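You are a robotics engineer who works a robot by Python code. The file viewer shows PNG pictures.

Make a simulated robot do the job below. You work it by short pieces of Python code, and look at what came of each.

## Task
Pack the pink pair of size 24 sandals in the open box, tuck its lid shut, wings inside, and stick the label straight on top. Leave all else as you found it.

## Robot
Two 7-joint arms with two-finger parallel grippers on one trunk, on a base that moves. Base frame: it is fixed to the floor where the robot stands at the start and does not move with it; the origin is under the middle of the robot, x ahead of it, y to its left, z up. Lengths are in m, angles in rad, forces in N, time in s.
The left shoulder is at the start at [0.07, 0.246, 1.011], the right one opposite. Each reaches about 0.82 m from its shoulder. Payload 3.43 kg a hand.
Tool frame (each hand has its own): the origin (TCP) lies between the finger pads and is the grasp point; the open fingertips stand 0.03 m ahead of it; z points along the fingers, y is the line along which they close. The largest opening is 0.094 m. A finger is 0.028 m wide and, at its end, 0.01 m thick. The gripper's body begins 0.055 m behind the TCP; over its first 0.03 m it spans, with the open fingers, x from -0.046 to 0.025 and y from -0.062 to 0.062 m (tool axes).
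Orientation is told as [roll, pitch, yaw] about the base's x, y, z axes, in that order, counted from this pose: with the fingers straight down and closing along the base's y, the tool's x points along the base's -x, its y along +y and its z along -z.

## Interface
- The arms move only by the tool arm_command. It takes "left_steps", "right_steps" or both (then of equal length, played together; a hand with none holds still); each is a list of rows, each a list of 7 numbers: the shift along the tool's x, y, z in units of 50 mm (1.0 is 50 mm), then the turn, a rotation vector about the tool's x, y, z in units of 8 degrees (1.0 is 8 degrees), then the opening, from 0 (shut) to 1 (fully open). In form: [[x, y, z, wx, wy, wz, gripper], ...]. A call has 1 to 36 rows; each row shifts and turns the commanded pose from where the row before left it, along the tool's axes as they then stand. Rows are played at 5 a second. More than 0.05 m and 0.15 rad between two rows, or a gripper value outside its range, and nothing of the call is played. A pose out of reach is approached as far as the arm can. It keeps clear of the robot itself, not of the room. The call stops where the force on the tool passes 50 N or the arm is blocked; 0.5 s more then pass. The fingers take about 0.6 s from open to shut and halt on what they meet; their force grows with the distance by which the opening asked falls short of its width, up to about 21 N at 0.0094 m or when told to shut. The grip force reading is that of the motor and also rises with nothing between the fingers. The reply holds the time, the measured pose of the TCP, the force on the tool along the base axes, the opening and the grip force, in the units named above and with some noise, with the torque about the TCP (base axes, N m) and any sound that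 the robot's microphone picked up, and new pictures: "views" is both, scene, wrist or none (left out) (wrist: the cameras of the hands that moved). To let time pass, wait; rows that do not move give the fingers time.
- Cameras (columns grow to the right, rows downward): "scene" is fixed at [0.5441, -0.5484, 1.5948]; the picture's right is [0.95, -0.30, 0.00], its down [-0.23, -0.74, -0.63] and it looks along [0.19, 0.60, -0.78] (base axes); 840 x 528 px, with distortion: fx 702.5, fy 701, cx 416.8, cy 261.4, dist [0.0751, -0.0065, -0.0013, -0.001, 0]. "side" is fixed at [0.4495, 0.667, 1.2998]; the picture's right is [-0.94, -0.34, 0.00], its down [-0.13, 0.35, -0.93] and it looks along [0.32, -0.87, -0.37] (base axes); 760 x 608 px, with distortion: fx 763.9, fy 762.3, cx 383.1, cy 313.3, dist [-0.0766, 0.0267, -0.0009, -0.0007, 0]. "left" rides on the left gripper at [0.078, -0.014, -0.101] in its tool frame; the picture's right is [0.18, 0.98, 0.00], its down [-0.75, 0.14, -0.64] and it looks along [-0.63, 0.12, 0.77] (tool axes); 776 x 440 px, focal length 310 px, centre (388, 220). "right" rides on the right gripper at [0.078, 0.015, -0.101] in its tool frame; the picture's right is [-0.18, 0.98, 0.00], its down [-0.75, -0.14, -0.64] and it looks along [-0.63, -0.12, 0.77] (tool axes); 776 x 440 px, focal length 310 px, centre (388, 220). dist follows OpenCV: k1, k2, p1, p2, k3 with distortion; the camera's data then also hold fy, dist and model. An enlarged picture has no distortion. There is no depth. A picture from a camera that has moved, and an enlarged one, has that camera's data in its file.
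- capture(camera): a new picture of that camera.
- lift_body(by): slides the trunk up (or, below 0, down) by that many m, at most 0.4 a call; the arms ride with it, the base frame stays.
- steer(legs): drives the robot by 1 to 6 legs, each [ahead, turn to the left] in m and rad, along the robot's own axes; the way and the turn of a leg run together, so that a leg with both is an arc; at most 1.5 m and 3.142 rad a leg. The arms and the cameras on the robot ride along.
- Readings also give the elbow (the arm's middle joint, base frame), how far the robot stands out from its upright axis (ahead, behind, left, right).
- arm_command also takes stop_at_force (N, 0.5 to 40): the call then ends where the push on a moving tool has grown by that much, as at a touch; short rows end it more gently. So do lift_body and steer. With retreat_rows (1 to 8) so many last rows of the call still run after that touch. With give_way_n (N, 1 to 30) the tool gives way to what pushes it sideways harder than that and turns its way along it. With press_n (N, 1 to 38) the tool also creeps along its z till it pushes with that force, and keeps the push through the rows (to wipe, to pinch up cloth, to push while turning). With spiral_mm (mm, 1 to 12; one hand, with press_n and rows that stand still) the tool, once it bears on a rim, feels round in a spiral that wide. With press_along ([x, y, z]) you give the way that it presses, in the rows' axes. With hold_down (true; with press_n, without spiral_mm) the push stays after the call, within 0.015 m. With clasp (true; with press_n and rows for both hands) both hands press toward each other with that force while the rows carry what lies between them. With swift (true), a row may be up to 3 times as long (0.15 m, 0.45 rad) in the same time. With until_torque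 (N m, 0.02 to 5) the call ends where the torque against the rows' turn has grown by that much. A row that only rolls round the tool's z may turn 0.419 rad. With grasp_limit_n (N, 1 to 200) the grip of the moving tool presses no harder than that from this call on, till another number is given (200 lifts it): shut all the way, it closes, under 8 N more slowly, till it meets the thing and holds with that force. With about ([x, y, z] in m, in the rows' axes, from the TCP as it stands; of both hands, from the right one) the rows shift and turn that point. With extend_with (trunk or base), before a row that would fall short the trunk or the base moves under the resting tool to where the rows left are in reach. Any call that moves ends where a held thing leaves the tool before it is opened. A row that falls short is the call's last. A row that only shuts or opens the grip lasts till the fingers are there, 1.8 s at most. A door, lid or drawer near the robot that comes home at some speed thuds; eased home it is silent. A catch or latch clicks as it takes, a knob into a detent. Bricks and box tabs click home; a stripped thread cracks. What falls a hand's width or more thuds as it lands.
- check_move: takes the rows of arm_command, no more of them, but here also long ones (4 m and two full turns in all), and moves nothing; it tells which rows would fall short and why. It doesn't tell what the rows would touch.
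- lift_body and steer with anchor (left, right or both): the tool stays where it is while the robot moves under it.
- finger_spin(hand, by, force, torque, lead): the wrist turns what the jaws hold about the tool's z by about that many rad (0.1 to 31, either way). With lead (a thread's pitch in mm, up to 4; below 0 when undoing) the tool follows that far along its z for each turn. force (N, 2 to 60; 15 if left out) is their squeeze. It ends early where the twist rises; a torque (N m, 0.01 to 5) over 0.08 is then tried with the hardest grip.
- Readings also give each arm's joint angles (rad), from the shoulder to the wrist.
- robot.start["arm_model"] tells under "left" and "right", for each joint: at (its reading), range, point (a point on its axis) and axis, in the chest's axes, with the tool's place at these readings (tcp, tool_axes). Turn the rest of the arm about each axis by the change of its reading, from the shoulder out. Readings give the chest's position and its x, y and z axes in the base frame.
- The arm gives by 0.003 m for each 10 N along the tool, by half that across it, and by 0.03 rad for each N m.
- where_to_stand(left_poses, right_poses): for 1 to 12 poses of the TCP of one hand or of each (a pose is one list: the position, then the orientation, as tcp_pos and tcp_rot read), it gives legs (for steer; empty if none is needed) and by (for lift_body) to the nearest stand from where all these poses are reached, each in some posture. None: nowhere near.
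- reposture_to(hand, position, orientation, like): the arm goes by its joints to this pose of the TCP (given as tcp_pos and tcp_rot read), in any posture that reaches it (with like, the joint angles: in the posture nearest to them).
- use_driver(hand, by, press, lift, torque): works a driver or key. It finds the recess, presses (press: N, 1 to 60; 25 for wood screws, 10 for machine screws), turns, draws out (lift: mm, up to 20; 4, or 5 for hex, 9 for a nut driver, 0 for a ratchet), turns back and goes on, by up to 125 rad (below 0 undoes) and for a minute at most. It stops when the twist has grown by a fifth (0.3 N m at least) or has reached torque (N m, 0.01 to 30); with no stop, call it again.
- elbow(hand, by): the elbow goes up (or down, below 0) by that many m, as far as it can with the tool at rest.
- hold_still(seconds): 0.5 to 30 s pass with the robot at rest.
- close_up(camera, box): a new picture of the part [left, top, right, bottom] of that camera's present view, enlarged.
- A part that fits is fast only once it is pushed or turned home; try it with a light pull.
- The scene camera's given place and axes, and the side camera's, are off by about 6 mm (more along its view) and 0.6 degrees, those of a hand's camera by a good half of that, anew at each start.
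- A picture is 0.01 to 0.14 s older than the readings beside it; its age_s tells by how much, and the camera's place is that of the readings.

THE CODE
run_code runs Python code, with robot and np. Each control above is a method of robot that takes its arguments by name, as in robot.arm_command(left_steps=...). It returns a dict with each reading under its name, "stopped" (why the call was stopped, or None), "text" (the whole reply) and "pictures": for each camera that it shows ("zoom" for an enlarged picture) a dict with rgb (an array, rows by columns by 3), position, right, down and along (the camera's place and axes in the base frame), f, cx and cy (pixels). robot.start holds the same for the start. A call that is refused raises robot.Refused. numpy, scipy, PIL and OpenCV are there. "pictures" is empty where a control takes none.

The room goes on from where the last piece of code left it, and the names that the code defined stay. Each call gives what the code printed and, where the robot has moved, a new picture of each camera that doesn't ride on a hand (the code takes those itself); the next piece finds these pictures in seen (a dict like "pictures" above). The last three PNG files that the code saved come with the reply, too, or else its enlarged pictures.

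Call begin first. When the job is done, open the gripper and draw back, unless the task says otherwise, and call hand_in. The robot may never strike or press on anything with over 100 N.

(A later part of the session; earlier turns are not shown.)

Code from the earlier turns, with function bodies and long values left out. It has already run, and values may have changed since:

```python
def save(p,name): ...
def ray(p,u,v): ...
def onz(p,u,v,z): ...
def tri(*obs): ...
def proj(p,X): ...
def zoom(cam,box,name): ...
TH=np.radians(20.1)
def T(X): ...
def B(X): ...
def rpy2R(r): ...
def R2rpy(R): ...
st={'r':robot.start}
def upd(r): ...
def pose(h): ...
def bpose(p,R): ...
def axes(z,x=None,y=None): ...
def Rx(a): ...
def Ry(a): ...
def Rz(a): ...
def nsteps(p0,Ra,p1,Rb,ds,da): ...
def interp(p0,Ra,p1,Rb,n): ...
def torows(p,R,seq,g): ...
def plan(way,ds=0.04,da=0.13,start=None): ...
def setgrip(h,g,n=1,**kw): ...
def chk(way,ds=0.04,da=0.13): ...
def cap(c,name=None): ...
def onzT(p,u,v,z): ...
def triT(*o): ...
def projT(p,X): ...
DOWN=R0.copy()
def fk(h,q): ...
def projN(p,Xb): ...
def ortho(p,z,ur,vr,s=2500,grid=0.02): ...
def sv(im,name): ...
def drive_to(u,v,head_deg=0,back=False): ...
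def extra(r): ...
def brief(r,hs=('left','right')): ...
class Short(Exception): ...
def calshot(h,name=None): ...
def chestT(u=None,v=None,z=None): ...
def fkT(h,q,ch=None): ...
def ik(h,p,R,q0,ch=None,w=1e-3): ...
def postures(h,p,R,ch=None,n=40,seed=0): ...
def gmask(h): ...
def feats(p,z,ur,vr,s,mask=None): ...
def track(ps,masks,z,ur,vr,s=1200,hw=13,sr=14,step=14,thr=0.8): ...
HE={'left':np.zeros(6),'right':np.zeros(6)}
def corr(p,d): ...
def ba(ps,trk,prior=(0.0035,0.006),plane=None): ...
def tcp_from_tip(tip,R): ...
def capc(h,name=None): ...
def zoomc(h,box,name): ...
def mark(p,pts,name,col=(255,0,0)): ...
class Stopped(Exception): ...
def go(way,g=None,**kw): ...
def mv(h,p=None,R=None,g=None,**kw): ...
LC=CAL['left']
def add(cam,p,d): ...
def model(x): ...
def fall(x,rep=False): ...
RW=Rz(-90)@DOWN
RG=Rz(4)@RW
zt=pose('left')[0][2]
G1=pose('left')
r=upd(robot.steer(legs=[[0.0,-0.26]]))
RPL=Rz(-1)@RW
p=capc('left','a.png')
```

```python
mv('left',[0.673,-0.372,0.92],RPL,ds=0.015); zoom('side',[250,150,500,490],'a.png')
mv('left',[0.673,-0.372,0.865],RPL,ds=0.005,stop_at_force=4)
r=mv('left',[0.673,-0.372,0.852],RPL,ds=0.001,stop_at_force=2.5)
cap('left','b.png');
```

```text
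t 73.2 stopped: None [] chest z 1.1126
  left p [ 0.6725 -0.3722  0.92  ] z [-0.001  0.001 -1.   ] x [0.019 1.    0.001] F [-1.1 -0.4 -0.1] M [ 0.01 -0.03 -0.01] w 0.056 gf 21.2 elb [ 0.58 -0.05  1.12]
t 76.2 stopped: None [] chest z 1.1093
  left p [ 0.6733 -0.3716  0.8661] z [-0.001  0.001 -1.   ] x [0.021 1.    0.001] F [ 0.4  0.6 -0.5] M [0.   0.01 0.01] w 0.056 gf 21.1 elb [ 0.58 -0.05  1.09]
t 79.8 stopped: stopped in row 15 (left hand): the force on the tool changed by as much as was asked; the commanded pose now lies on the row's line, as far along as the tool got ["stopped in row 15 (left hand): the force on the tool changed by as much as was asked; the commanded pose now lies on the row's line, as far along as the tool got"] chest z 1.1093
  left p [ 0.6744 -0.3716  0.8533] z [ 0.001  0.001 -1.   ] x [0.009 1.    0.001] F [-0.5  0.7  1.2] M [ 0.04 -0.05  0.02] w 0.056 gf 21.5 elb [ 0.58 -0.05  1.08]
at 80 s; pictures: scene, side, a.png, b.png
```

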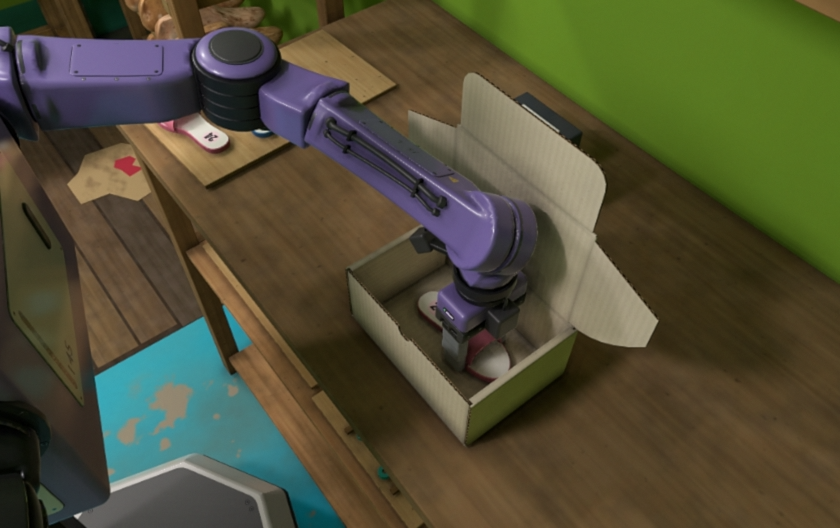

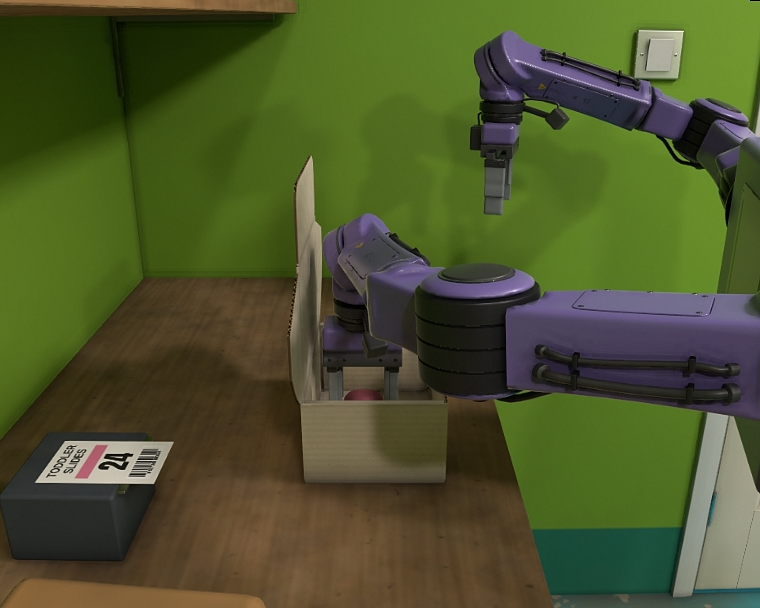

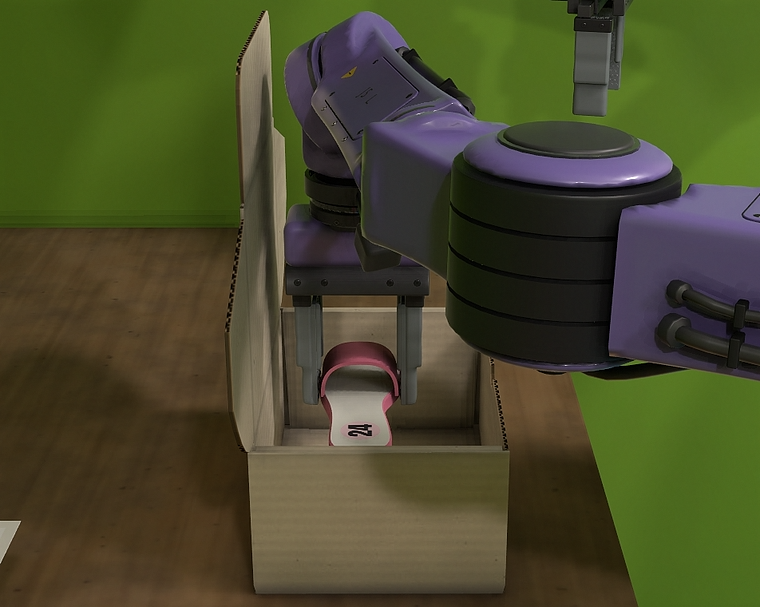

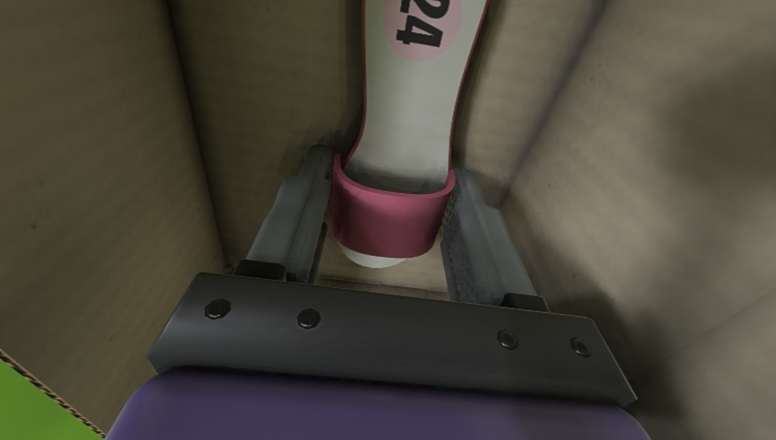

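```python
mv('left',[0.674,-0.372,0.8555],RPL,ds=0.003)
mv('left',[0.682,-0.372,0.8550],RPL,ds=0.003)
setgrip('left',0.68,n=3)
mv('left',[0.682,-0.372,0.90],RPL,ds=0.008)
go({'left':[([0.66,-0.36,0.93],RPL),([0.65,-0.34,0.99],RPL)]},ds=0.02)
mv('left',[0.645,-0.345,0.99],DOWN,g=0.1)
p=capc('left','a.png')
sv(ortho(p,0.8365,(0.57,0.75),(-0.48,-0.22),3200,0.01),'b.png')
```

```text
t 80.5 stopped: None [] chest z 1.1094
  left p [ 0.6742 -0.3726  0.8557] z [ 0.002 -0.002 -1.   ] x [ 0.018  1.    -0.002] F [-0.7  1.1 -0.3] M [0. 0. 0.] w 0.056 gf 20.9 elb [ 0.58 -0.05  1.08]
t 81.5 stopped: None [] chest z 1.1094
  left p [ 0.6804 -0.3739  0.8552] z [-0.    -0.002 -1.   ] x [ 0.018  1.    -0.002] F [ 1.1  0.3 -1.2] M [-0.03 -0.01 -0.01] w 0.056 gf 21.1 elb [ 0.58 -0.06  1.08]
t 82.9 stopped: None [] chest z 1.1094
  left p [ 0.681  -0.3739  0.8554] z [ 0.002 -0.002 -1.   ] x [ 0.018  1.    -0.002] F [ 0.   0.  -0.5] M [ 0.01 -0.    0.03] w 0.064 gf 0.1 elb [ 0.58 -0.06  1.08]
t 84.6 stopped: None [] chest z 1.1037
  left p [ 0.6819 -0.3707  0.9008] z [ 0.002 -0.002 -1.   ] x [ 0.018  1.    -0.002] F [0.4 0.5 0.1] M [ 0.03 -0.   -0.03] w 0.064 gf 0.0 elb [ 0.58 -0.05  1.1 ]
t 86.4 stopped: None [] chest z 1.1108
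  left p [ 0.6497 -0.3395  0.99  ] z [-0.005  0.006 -1.   ] x [0.017 1.    0.006] F [-1.1  0.5  0. ] M [ 0.01 -0.01 -0.03] w 0.064 gf 0.1 elb [ 0.59 -0.01  1.16]
t 89.5 stopped: None [] chest z 1.1103
  left p [ 0.6467 -0.3454  0.9885] z [-0.002  0.001 -1.   ] x [-1.    -0.004  0.002] F [-0.2 -0.3  0. ] M [-0.02 -0.02 -0.01] w 0.0103 gf 0.1 elb [ 0.57 -0.02  1.22]
at 90 s; pictures: scene, side, a.png, b.png
```

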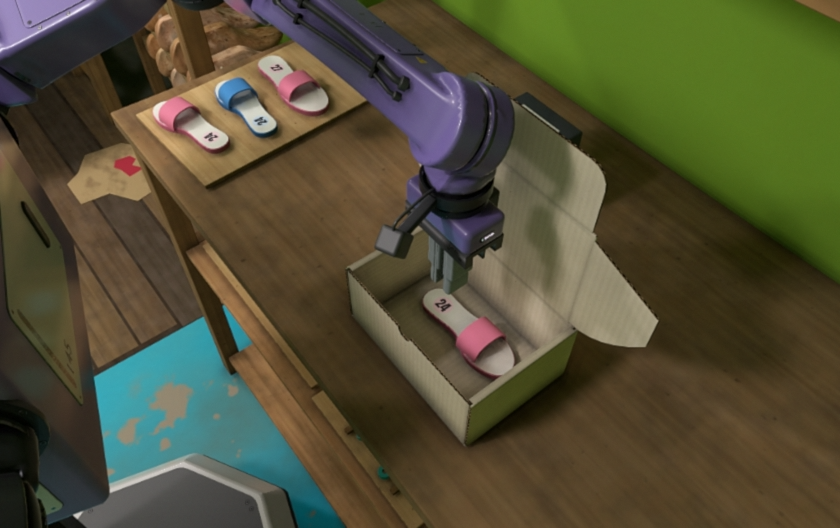

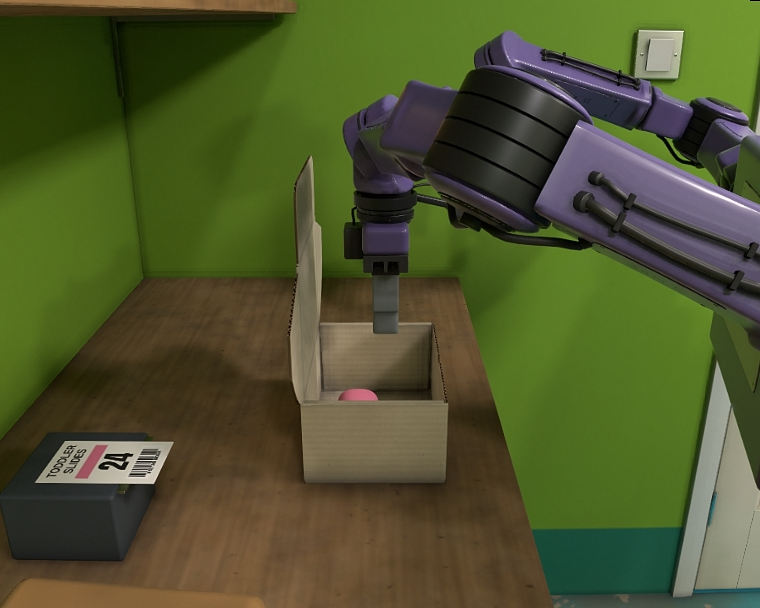

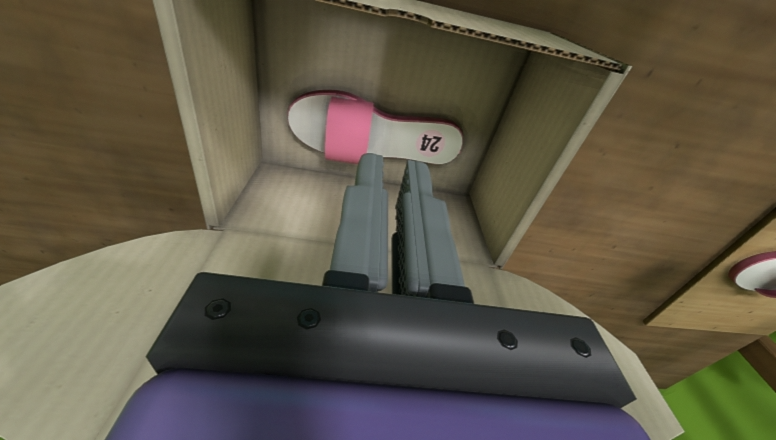

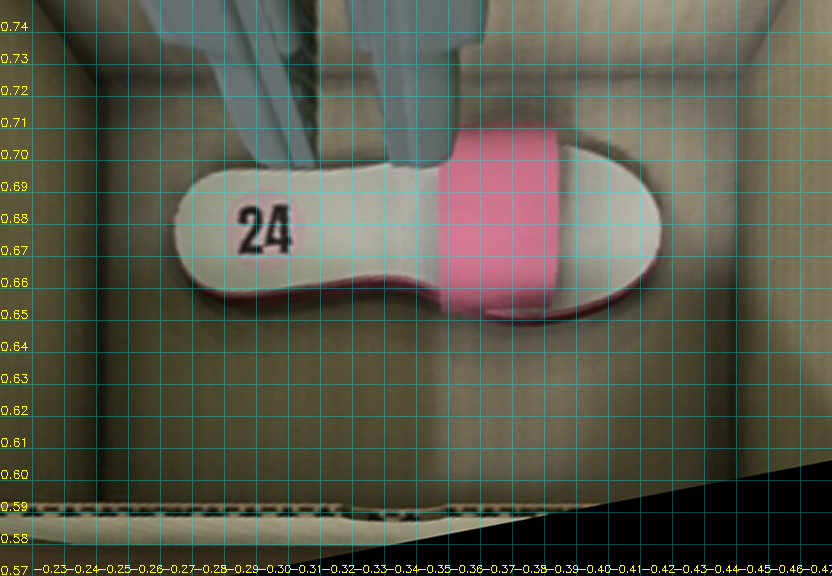

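```python
RQ=Rz(-8)@DOWN
mv('left',[0.630,-0.349,0.96],RQ,g=0.85)
mv('left',[0.630,-0.349,0.89],RQ,ds=0.015)
r=mv('left',[0.630,-0.349,0.857],RQ,ds=0.004,stop_at_force=3); assert not r['stopped']
cap('left','a.png')
r=mv('left',[0.665,-0.349,0.857],RQ,ds=0.003,stop_at_force=3)
cap('left','b.png')
mv('left',[0.655,-0.349,0.858],RQ,ds=0.005)
mv('left',[0.645,-0.345,0.99],DOWN,ds=0.02)
p=capc('left')
sv(ortho(p,0.8365,(0.57,0.75),(-0.48,-0.22),3200,0.01),'c.png')
```

```text
t 90.7 stopped: None [] chest z 1.1117
  left p [ 0.6284 -0.3487  0.9611] z [ 0.003 -0.001 -1.   ] x [-0.99   0.14  -0.003] F [0.1 0.1 0.1] M [0.   0.01 0.  ] w 0.0802 gf 0.0 elb [ 0.57 -0.02  1.21]
t 92.3 stopped: None [] chest z 1.1114
  left p [ 0.6305 -0.3494  0.8897] z [ 0.002 -0.001 -1.   ] x [-0.99   0.14  -0.002] F [-0.3 -0.2  0.3] M [ 0.03 -0.    0.04] w 0.0802 gf 0.1 elb [ 0.58 -0.03  1.17]
t 94.6 stopped: None [] chest z 1.1101
  left p [ 0.6302 -0.3494  0.8583] z [ 0.002 -0.001 -1.   ] x [-0.99   0.14  -0.002] F [ 0.7 -0.1  0.2] M [-0.01  0.01  0.02] w 0.0802 gf 0.1 elb [ 0.59 -0.03  1.16]
t 97.5 stopped: stopped in row 12 (left hand): the force on the tool changed by as much as was asked; the commanded pose now lies on the row's line, as far along as the tool got ["stopped in row 12 (left hand): the force on the tool changed by as much as was asked; the commanded pose now lies on the row's line, as far along as the tool got"] chest z 1.1101
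  left p [ 0.6585 -0.3495  0.8571] z [-0.005  0.002 -1.   ] x [-0.99   0.142  0.005] F [-0.4  1.1 -0.6] M [ 0.01  0.03 -0.02] w 0.0802 gf 0.0 elb [ 0.58 -0.04  1.15]
t 98.2 stopped: None [] chest z 1.1101
  left p [ 0.6539 -0.3495  0.8564] z [ 0.002 -0.002 -1.   ] x [-0.99   0.141 -0.002] F [0.2 0.  0.4] M [ 0.02 -0.02  0.03] w 0.0802 gf 0.1 elb [ 0.58 -0.04  1.15]
t 100.2 stopped: None [] chest z 1.1097
  left p [ 0.6457 -0.3448  0.9914] z [ 0.002 -0.002 -1.   ] x [-1.    -0.002 -0.002] F [ 0.2 -0.2 -0.6] M [0.06 0.01 0.  ] w 0.0802 gf 0.2 elb [ 0.57 -0.02  1.22]
at 100 s; pictures: scene, side, a.png, b.png, c.png
```

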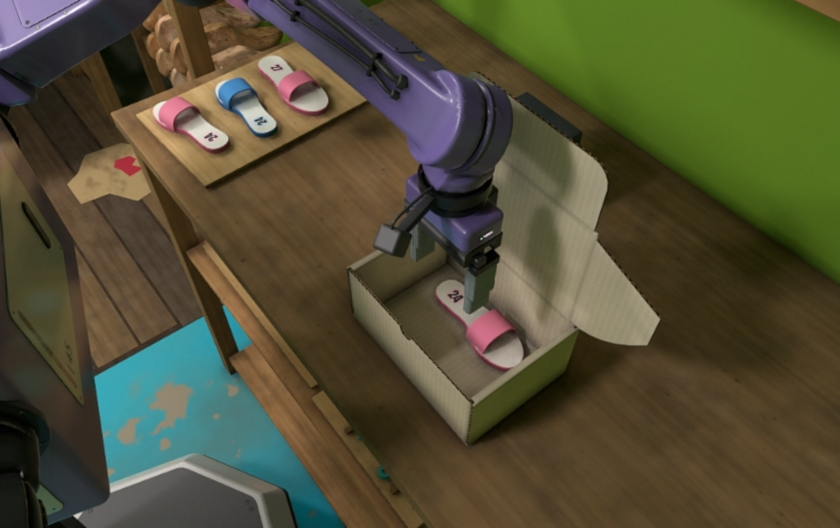

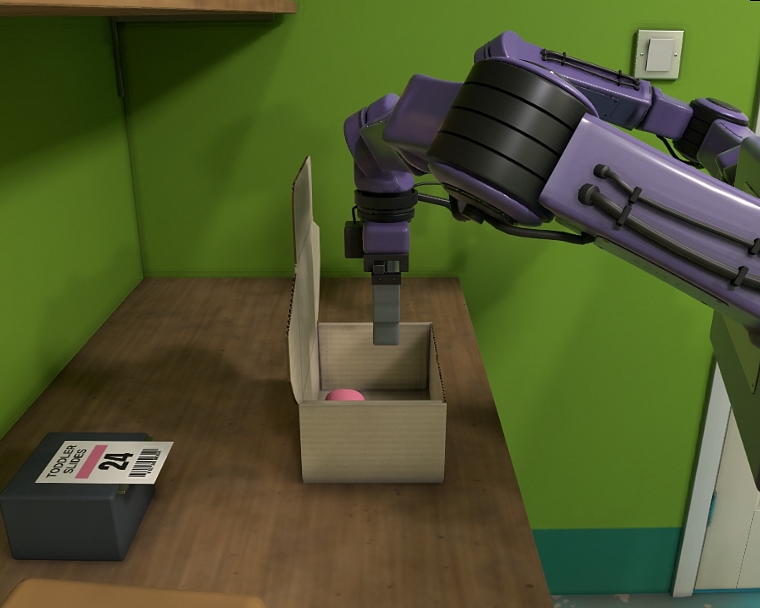

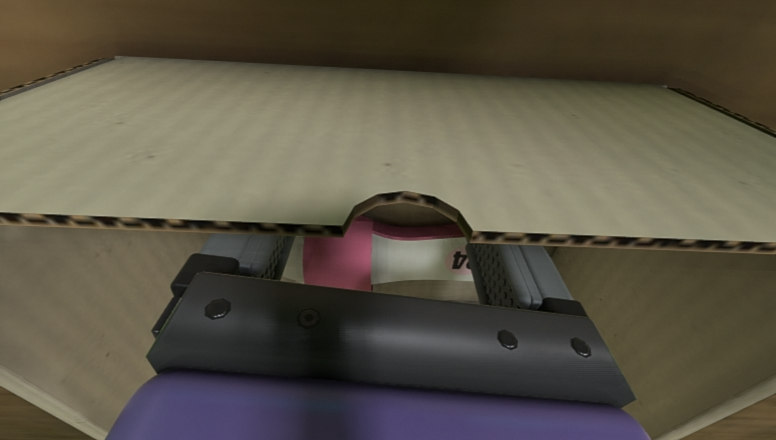

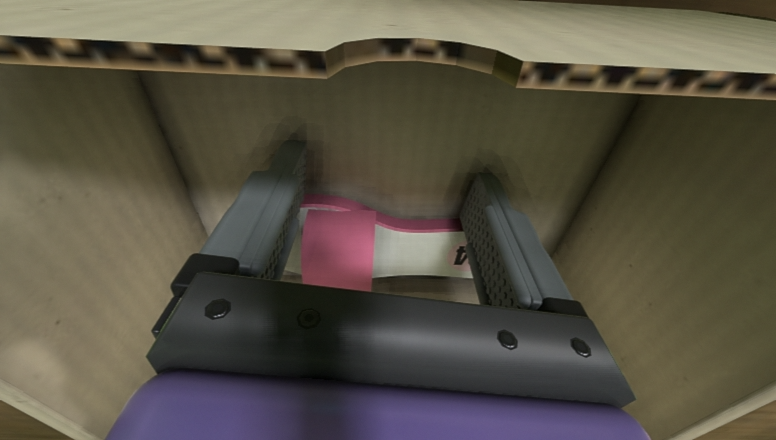

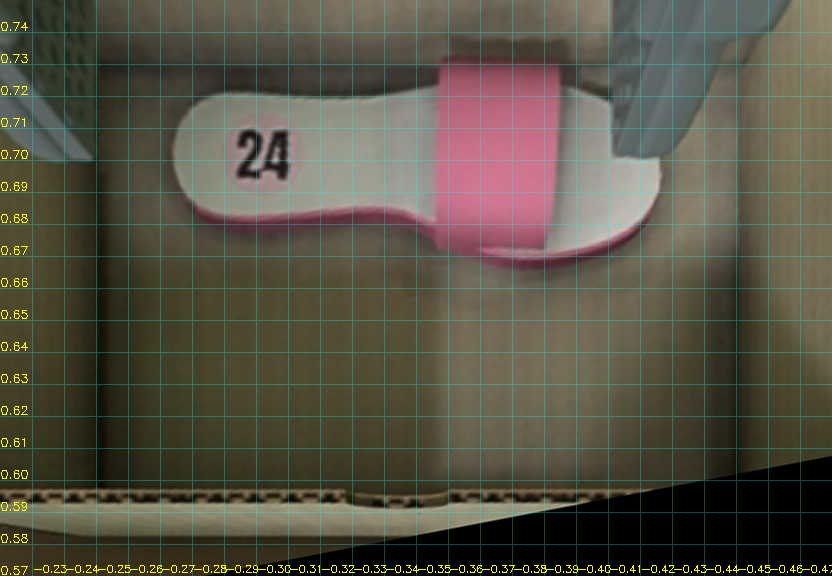

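```python
print('rack foot',onzT(corr(LC[0],HE['left']),556,145,0.0), triT((corr(LC[0],HE['left']),640,215),(corr(LC[1],HE['left']),590,250)))
go({'left':[([0.62,-0.15,1.0],RW)]},g=0.85)
r=upd(robot.steer(legs=[[0.0,0.26]])); brief(r); assert not r['stopped']
RG=Rz(10)@RW
go({'left':[([0.59,0.10,0.98],RG),([0.578,0.232,0.92],RG)]})
p=capc('left','a.png')
sv(ortho(p,0.842,(0.52,0.64),(0.11,0.31),4000,0.01),'b.png')
```

```text
rack foot [0.9768 0.8807 0.    ] (array([0.569 , 0.1782, 1.1036]), [6.3, 6.3])
t 103.4 stopped: None [] chest z 1.1117
  left p [ 0.6187 -0.1512  1.0002] z [-0.001  0.005 -1.   ] x [-0.007  1.     0.005] F [-0.2  0.2 -0.2] M [-0.   -0.04  0.  ] w 0.0802 gf 0.0 elb [0.58 0.18 1.18]
t 104.8 stopped: None [] chest z 1.1117
  left p [ 0.605  -0.0383  1.0001] z [-0.004  0.004 -1.   ] x [-0.266  0.964  0.005] F [ 0.1  0.5 -0.2] M [ 0.02 -0.02  0.03] w 0.0802 gf 0.0 elb [0.48 0.27 1.17]
  right p [ 0.6007 -0.6213  1.0498] z [ 0.001 -0.004 -1.   ] x [-1.     0.008 -0.001] F [ 0.2 -0.5  0.1] M [ 0.01 -0.01 -0.02] w 0.0938 gf 0.0 elb [ 0.28 -0.68  1.14]
t 107.1 stopped: None [] chest z 1.1114
  left p [0.5788 0.2319 0.9214] z [-0.001  0.002 -1.   ] x [-0.171  0.985  0.002] F [ 0.2 -1.   0.3] M [ 0.03 -0.01 -0.02] w 0.0802 gf 0.1 elb [0.28 0.38 1.11]
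at 107 s; pictures: scene, side, a.png, b.png
```

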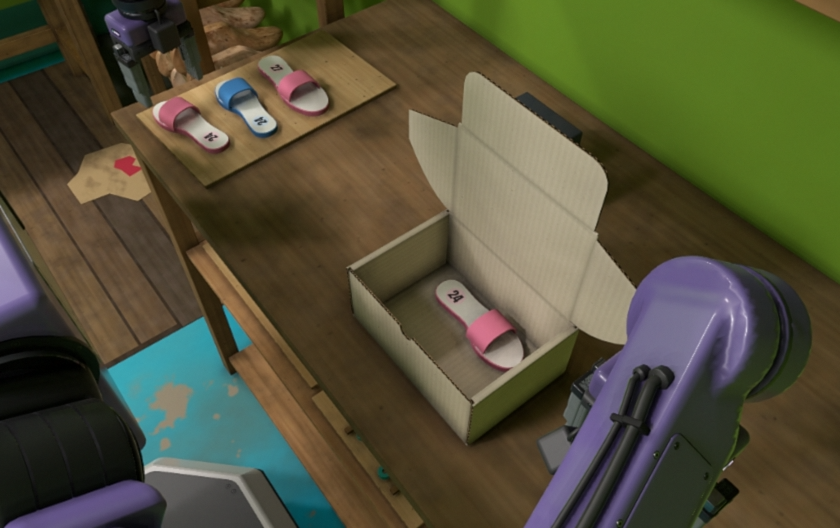

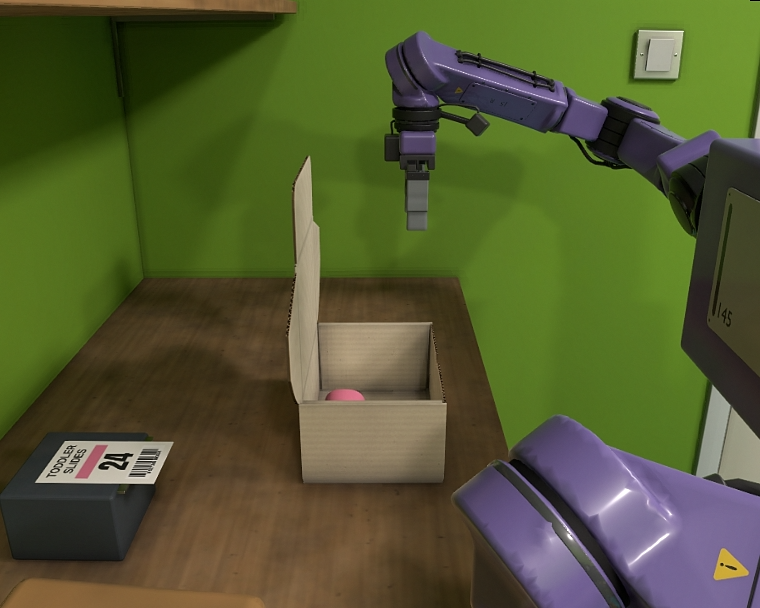

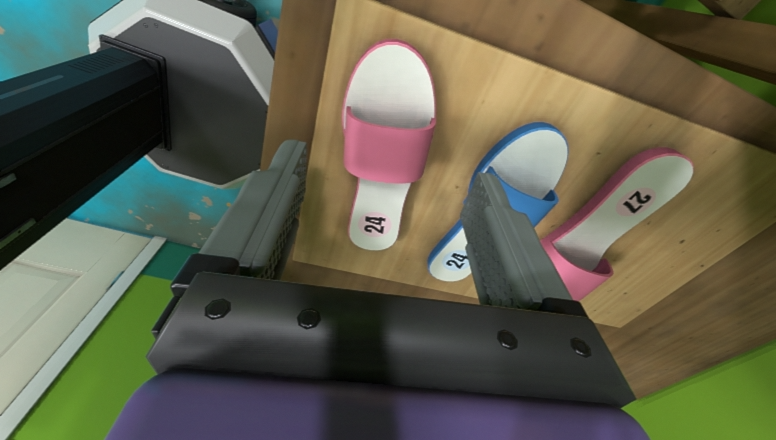

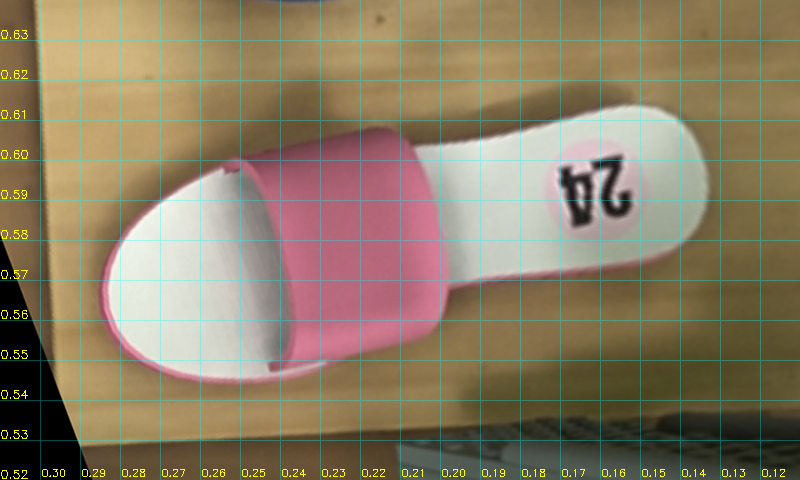

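```python
RG=Rz(12)@RW
mv('left',[0.577,0.231,0.875],RG,ds=0.01)
r=mv('left',[0.577,0.231,0.855],RG,ds=0.0012,stop_at_force=3)
z=pose('left')[0][2]
mv('left',[0.577,0.231,z+0.0018],RG,ds=0.005)
setgrip('left',0.0,n=1); setgrip('left',0.0,n=2)
G2=pose('left'); a=cap('left','a.png')
mv('left',G2[0]+[0,0,0.02],ds=0.005)
r=upd(robot.hold_still(seconds=3)); brief(r,['left'])
b=cap('left','b.png')
```

```text
t 108.6 stopped: None [] chest z 1.1114
  left p [0.5757 0.2317 0.8726] z [ 0.002 -0.005 -1.   ] x [-0.206  0.979 -0.005] F [ 0.1 -0.5  0.4] M [0.02 0.02 0.  ] w 0.0802 gf 0.1 elb [0.28 0.39 1.11]
t 112.1 stopped: stopped in row 15 (left hand): the force on the tool changed by as much as was asked; the commanded pose now lies on the row's line, as far along as the tool got ["stopped in row 15 (left hand): the force on the tool changed by as much as was asked; the commanded pose now lies on the row's line, as far along as the tool got"] chest z 1.1114
  left p [0.5798 0.2299 0.8593] z [-0.001 -0.001 -1.   ] x [-0.211  0.977 -0.001] F [0.1 0.5 1.1] M [ 0.01 -0.04  0.04] w 0.0802 gf 0.2 elb [0.29 0.38 1.1 ]
t 112.8 stopped: None [] chest z 1.1114
  left p [0.5764 0.2326 0.8593] z [-0.003  0.    -1.   ] x [-0.211  0.977  0.001] F [ 0.2 -0.4 -0.8] M [-0.03  0.02  0.01] w 0.0802 gf 0.0 elb [0.29 0.39 1.11]
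t 114.0 stopped: None [] chest z 1.1114
  left p [0.5764 0.2325 0.8596] z [ 0.005  0.006 -1.   ] x [-0.212  0.977  0.005] F [0.  0.6 0. ] M [-0.09 -0.03 -0.04] w 0.0558 gf 20.7 elb [0.28 0.38 1.1 ]
t 114.5 stopped: None [] chest z 1.1114
  left p [0.5764 0.2325 0.8596] z [ 0.005  0.006 -1.   ] x [-0.212  0.977  0.005] F [-0.4 -0.4  0.7] M [-0.11 -0.01  0.01] w 0.0558 gf 21.0 elb [0.28 0.38 1.1 ]
t 115.8 stopped: None [] chest z 1.1114
  left p [0.574  0.2318 0.8806] z [ 0.002  0.009 -1.   ] x [-0.212  0.977  0.008] F [0.4 0.1 0. ] M [-0.   -0.03  0.  ] w 0.0558 gf 21.0 elb [0.28 0.39 1.1 ]
t 118.8 stopped: None [] chest z 1.1114
  left p [0.5741 0.2319 0.8807] z [ 0.002  0.009 -1.   ] x [-0.212  0.977  0.008] F [ 0.7 -0.1 -0.5] M [ 0.03 -0.02  0.01] w 0.0558 gf 21.0 elb [0.28 0.39 1.1 ]
at 119 s; pictures: scene, side, a.png, b.png
```

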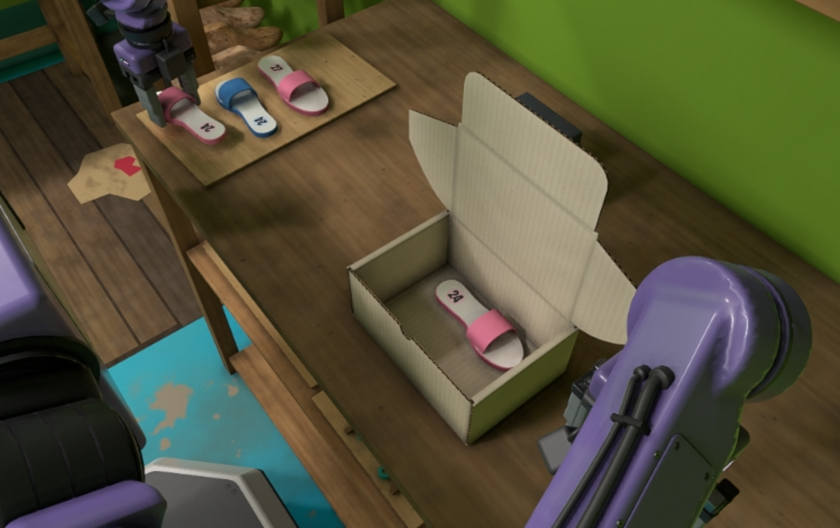

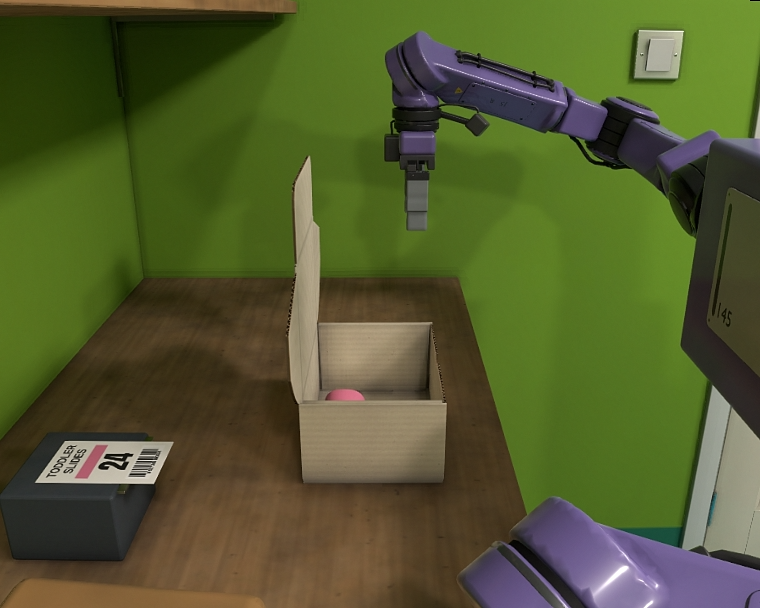

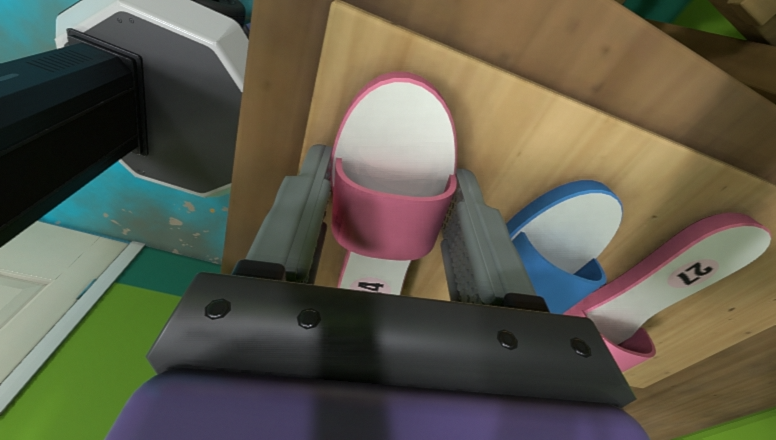

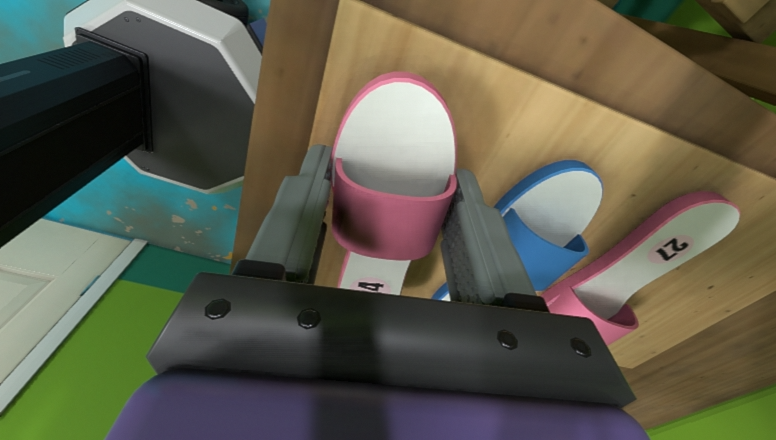

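```python
go({'left':[([0.576,0.225,0.92],RG),([0.59,0.10,0.985],RG),([0.605,-0.03,0.985],RW)]},ds=0.025)
r=upd(robot.steer(legs=[[0.0,-0.26]])); brief(r); assert not r['stopped']
go({'left':[([0.635,-0.20,0.985],RW),([0.640,-0.328,0.985],RW)]},ds=0.02)
mv('left',[0.640,-0.328,0.935],RW,ds=0.01)
cap('left','a.png');zoom('side',[250,250,500,490],'b.png');zoom('scene',[330,190,600,460],'c.png');
```

```text
t 122.2 stopped: None [] chest z 1.1114
  left p [ 0.6043 -0.03    0.9838] z [-0.    -0.006 -1.   ] x [ 0.006  1.    -0.006] F [0.5 1.1 0.1] M [-0.01  0.    0.01] w 0.0558 gf 20.7 elb [0.47 0.28 1.17]
t 123.9 stopped: None [] chest z 1.1114
  left p [ 0.6206 -0.1436  0.9845] z [-0.    -0.005 -1.   ] x [ 0.26   0.966 -0.005] F [-0.5 -0.1 -0.4] M [-0.01  0.01  0.  ] w 0.0558 gf 21.6 elb [0.57 0.19 1.17]
  right p [ 0.4665 -0.712   1.0479] z [-0.    -0.005 -1.   ] x [-0.964  0.265 -0.001] F [0.5 0.  0. ] M [-0.02 -0.02 -0.02] w 0.0938 gf 0.0 elb [ 0.15 -0.7   1.14]
t 126.6 stopped: None [] chest z 1.1095
  left p [ 0.6419 -0.3285  0.9865] z [-0.002  0.002 -1.   ] x [0.004 1.    0.002] F [ 0.6 -0.  -1. ] M [ 0.01 -0.   -0.01] w 0.0558 gf 21.3 elb [0.59 0.   1.19]
t 128.3 stopped: None [] chest z 1.11
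  left p [ 0.6379 -0.3263  0.9336] z [-0.002  0.    -1.   ] x [ 0.005  1.    -0.   ] F [-0.4  0.4  0.3] M [ 0.01 -0.01  0.03] w 0.0558 gf 20.8 elb [0.6  0.   1.16]
at 128 s; pictures: scene, side, a.png, b.png, c.png
```

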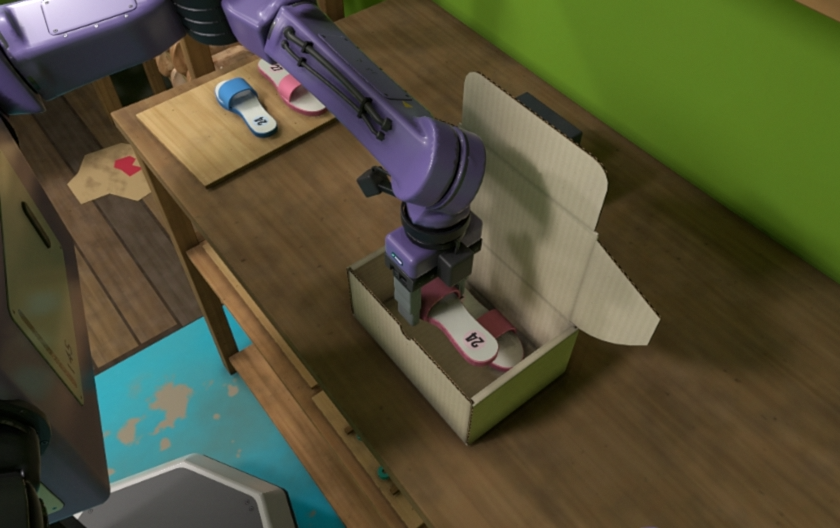

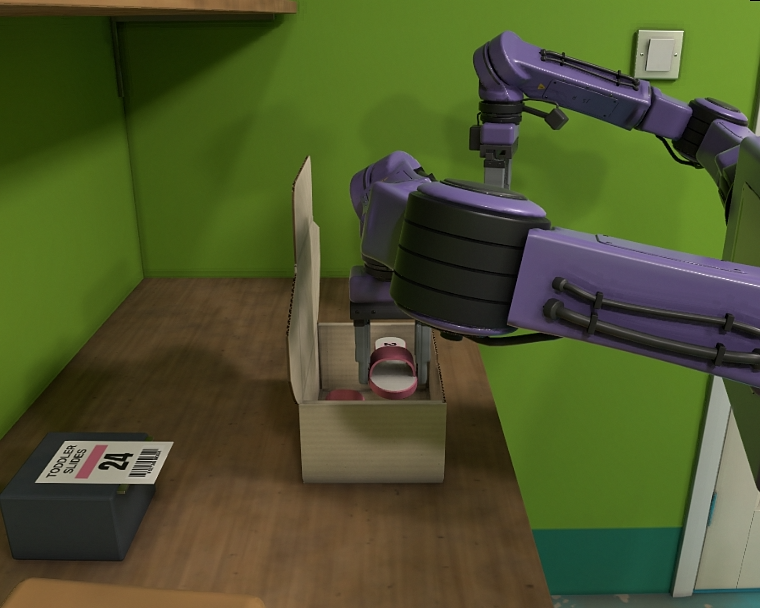

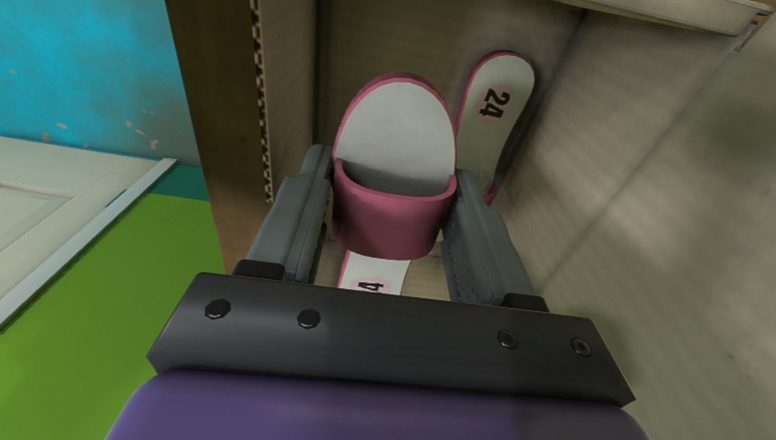

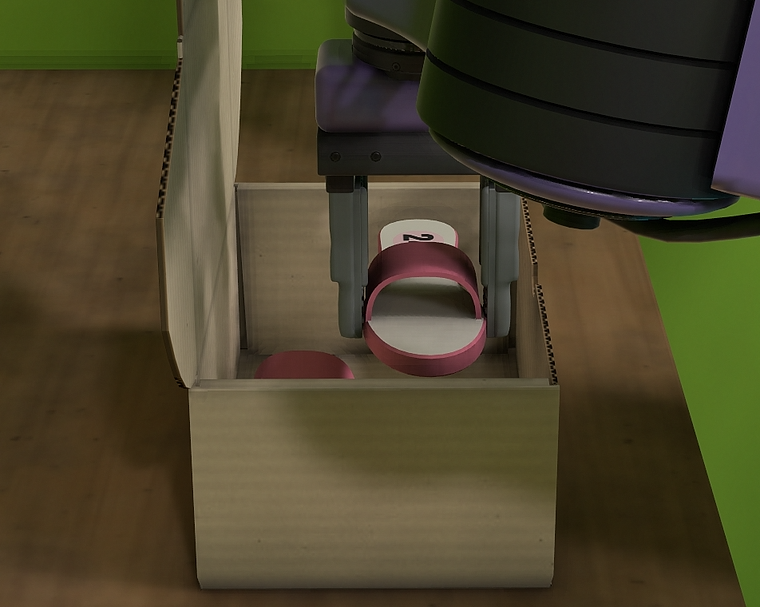

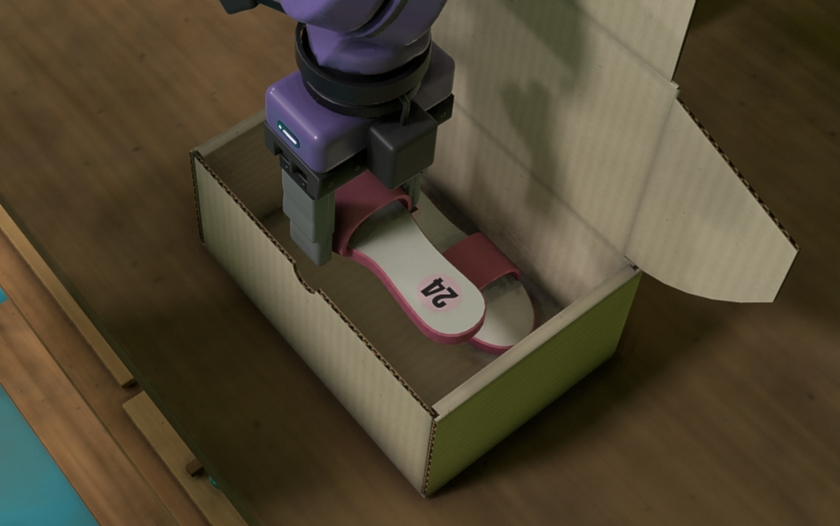

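```python
r=mv('left',[0.640,-0.328,0.885],RW,ds=0.008)
r=mv('left',[0.641,-0.328,0.863],RW,ds=0.003,stop_at_force=4); assert not r['stopped']
r=mv('left',[0.641,-0.328,0.8535],RW,ds=0.001,stop_at_force=3)
cap('left','a.png')
assert pose('left')[0][2]<0.857
setgrip('left',0.66,n=3)
p,_=pose('left')
mv('left',p+[0,0,0.05],RW,ds=0.008)
mv('left',[0.645,-0.335,0.99],RW,ds=0.02)
mv('left',[0.645,-0.345,1.0],Ry(5)@DOWN,g=1.0)
p=capc('left','b.png')
sv(ortho(p,0.8365,(0.57,0.75),(-0.48,-0.22),3200,0.01),'c.png')
```

```text
t 130.1 stopped: None [] chest z 1.1099
  left p [ 0.6398 -0.3281  0.8856] z [ 0.001 -0.001 -1.   ] x [-0.004  1.    -0.001] F [-0.1  0.3 -1.3] M [-0.01 -0.02  0.01] w 0.0558 gf 21.3 elb [ 0.6  -0.    1.13]
t 132.2 stopped: None [] chest z 1.1099
  left p [ 0.6412 -0.3285  0.8631] z [ 0.001 -0.002 -1.   ] x [-0.004  1.    -0.002] F [-0.9 -0.7 -0.6] M [0.04 0.04 0.  ] w 0.0558 gf 20.4 elb [ 0.6  -0.    1.12]
t 134.8 stopped: None [] chest z 1.11
  left p [ 0.6419 -0.3277  0.853 ] z [ 0.001 -0.001 -1.   ] x [-0.004  1.    -0.001] F [1.6 0.9 2.5] M [0.05 0.06 0.  ] w 0.0558 gf 21.3 elb [ 0.6  -0.    1.12]
t 135.7 stopped: None [] chest z 1.1119
  left p [ 0.64   -0.3294  0.852 ] z [ 0.001 -0.001 -1.   ] x [-0.004  1.    -0.001] F [-0.1 -0.2  0. ] M [0.   0.01 0.01] w 0.0619 gf 0.3 elb [ 0.6  -0.    1.12]
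t 137.7 stopped: None [] chest z 1.1114
  left p [ 0.6395 -0.3296  0.9033] z [ 0.002 -0.    -1.   ] x [ 0.006  1.    -0.   ] F [ 0.1 -0.5  0. ] M [ 0.01 -0.    0.03] w 0.0619 gf 0.1 elb [0.6  0.   1.14]
t 139.5 stopped: None [] chest z 1.1099
  left p [ 0.6471 -0.3343  0.989 ] z [-0.006  0.007 -1.   ] x [-0.003  1.     0.007] F [ 0.  -0.2 -0.7] M [-0.02 -0.    0.02] w 0.0619 gf 0.1 elb [ 0.59 -0.    1.18]
t 142.6 stopped: None [] chest z 1.1113
  left p [ 0.6457 -0.3454  1.0014] z [-0.086 -0.004 -0.996] x [-0.996  0.004  0.086] F [-0.6 -0.2  0.5] M [-0.02 -0.02  0.02] w 0.0943 gf 0.0 elb [ 0.56 -0.03  1.24]
at 143 s; pictures: scene, side, a.png, b.png, c.png
```

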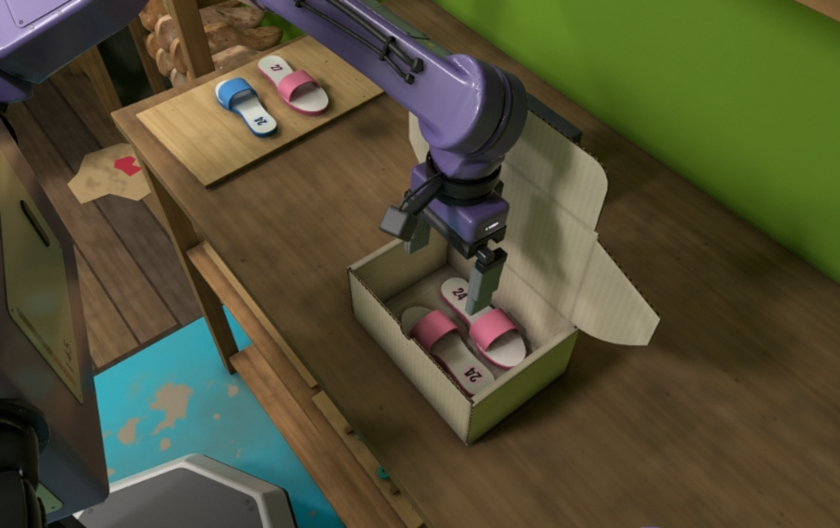

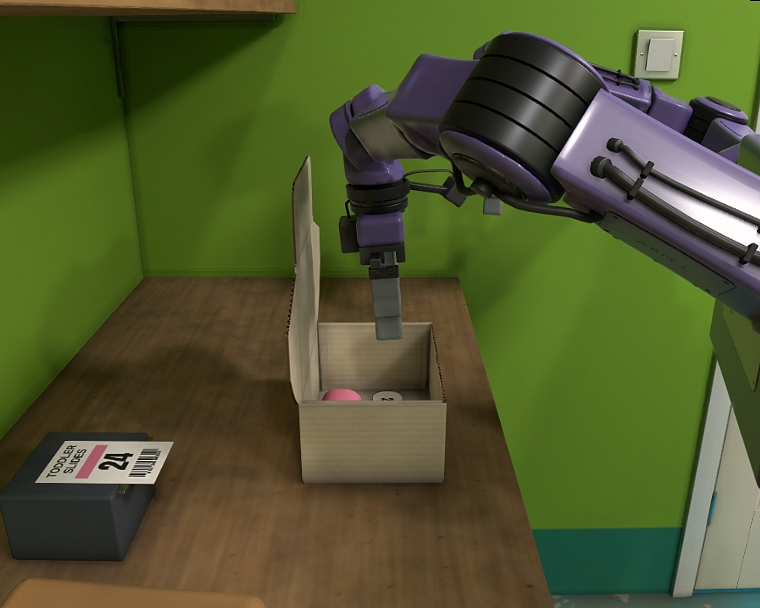

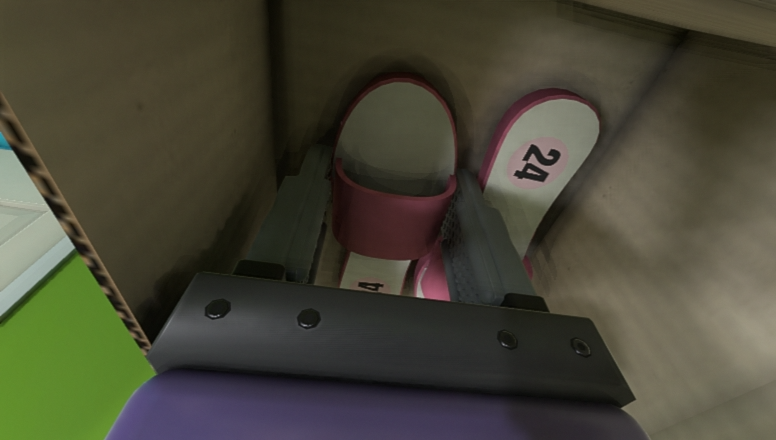

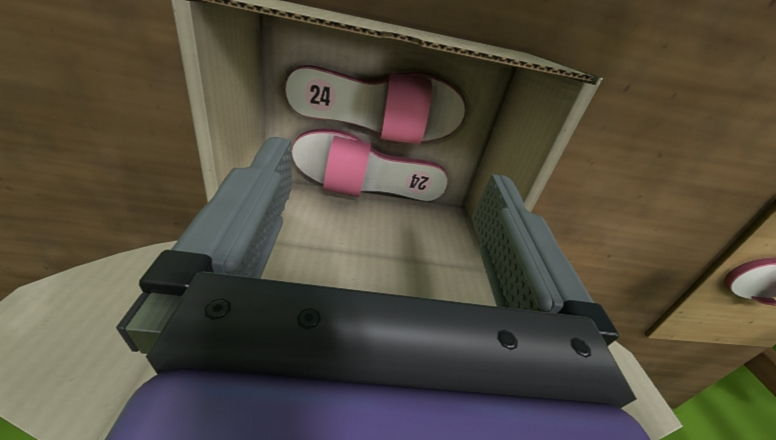

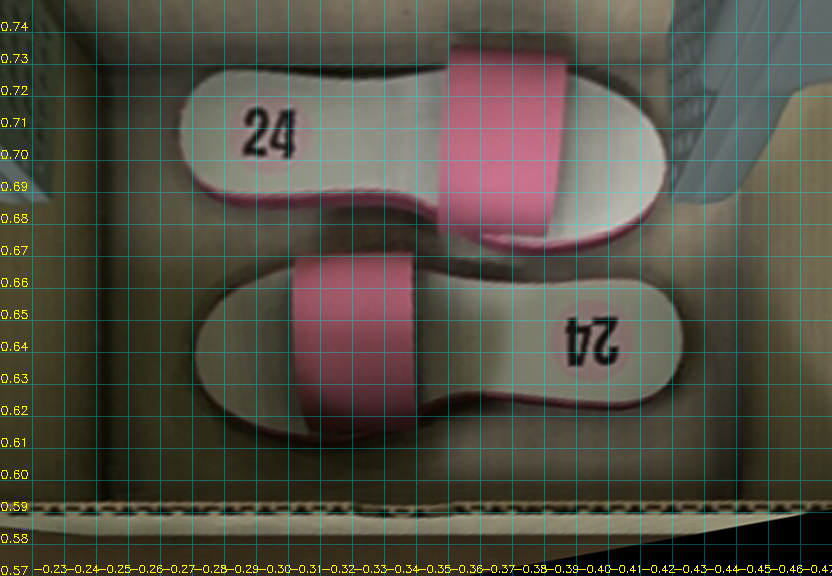

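```python
def rel(a,b,z):
    c,C=chestT(); p=c+C@[a,b,0]; p[2]=z; return p
c,C=chestT()
go({'left':[(rel(0.42,0.2,1.05),C@DOWN)],'right':[(rel(0.35,-0.30,1.05),C@DOWN)]})
print(st['r']['stands out'])
x,y,h=st['r']['robot x, y, heading']; pT=T([x,y,0]); hd=h-TH; print(pT,np.degrees(hd))
a1=np.radians(25); L1=0.20
m=pT[:2]-L1*np.array([np.cos(a1),np.sin(a1)]); d=np.array([0.13,-0.30])-m; a2=np.arctan2(d[1],d[0])
legs=[[0.0,float(a1-hd)],[-L1,0.0],[0.0,float(a2-a1)],[float(np.linalg.norm(d)),0.0],[0.0,float(-a2)]]
print(legs)
for nm in ('right','left'):
    for pt in (pose(nm)[0],T(st['r'][nm+'_elbow'])):
        q=C.T@(pt-c); out=[]
        for P0,a in ((pT[:2],a1),(m,a1),(m,a2),(m+d,a2),(m+d,0)): out.append((P0+(Rz(np.degrees(a))@q)[:2]).round(2).tolist())
        print(nm,out)
```

```text
t 144.8 stopped: None [] chest z 1.112
  left p [ 0.6383 -0.0682  1.0488] z [-0.001 -0.004 -1.   ] x [-0.964  0.267  0.   ] F [ 0.2 -0.4 -0.4] M [0.   0.01 0.01] w 0.0943 gf 0.1 elb [0.51 0.24 1.24]
  right p [ 0.4396 -0.5322  1.0491] z [-0.     0.006 -1.   ] x [-0.965  0.264  0.002] F [0.4 0.4 0.5] M [ 0.04 -0.01 -0.04] w 0.0938 gf 0.1 elb [ 0.16 -0.69  1.16]
[0.473, 0.272, 0.54, 0.6]
[ 0.1817 -0.1488  0.    ] -15.287154520901087
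[[0.0, 0.7031434926494426], [-0.2, 0.0], [0.0, -0.911602280216766], [0.14568132067368608, 0.0], [0.0, 0.4752699672181837]]
right [[0.63, -0.27], [0.45, -0.36], [0.17, -0.66], [0.3, -0.73], [0.48, -0.6]]
right [[0.51, -0.58], [0.33, -0.66], [-0.14, -0.76], [-0.01, -0.83], [0.25, -0.83]]
left [[0.48, 0.21], [0.3, 0.12], [0.46, -0.25], [0.59, -0.31], [0.55, -0.1]]
left [[0.17, 0.36], [-0.01, 0.27], [0.4, 0.08], [0.53, 0.02], [0.34, 0.16]]
at 145 s; pictures: scene, side
```

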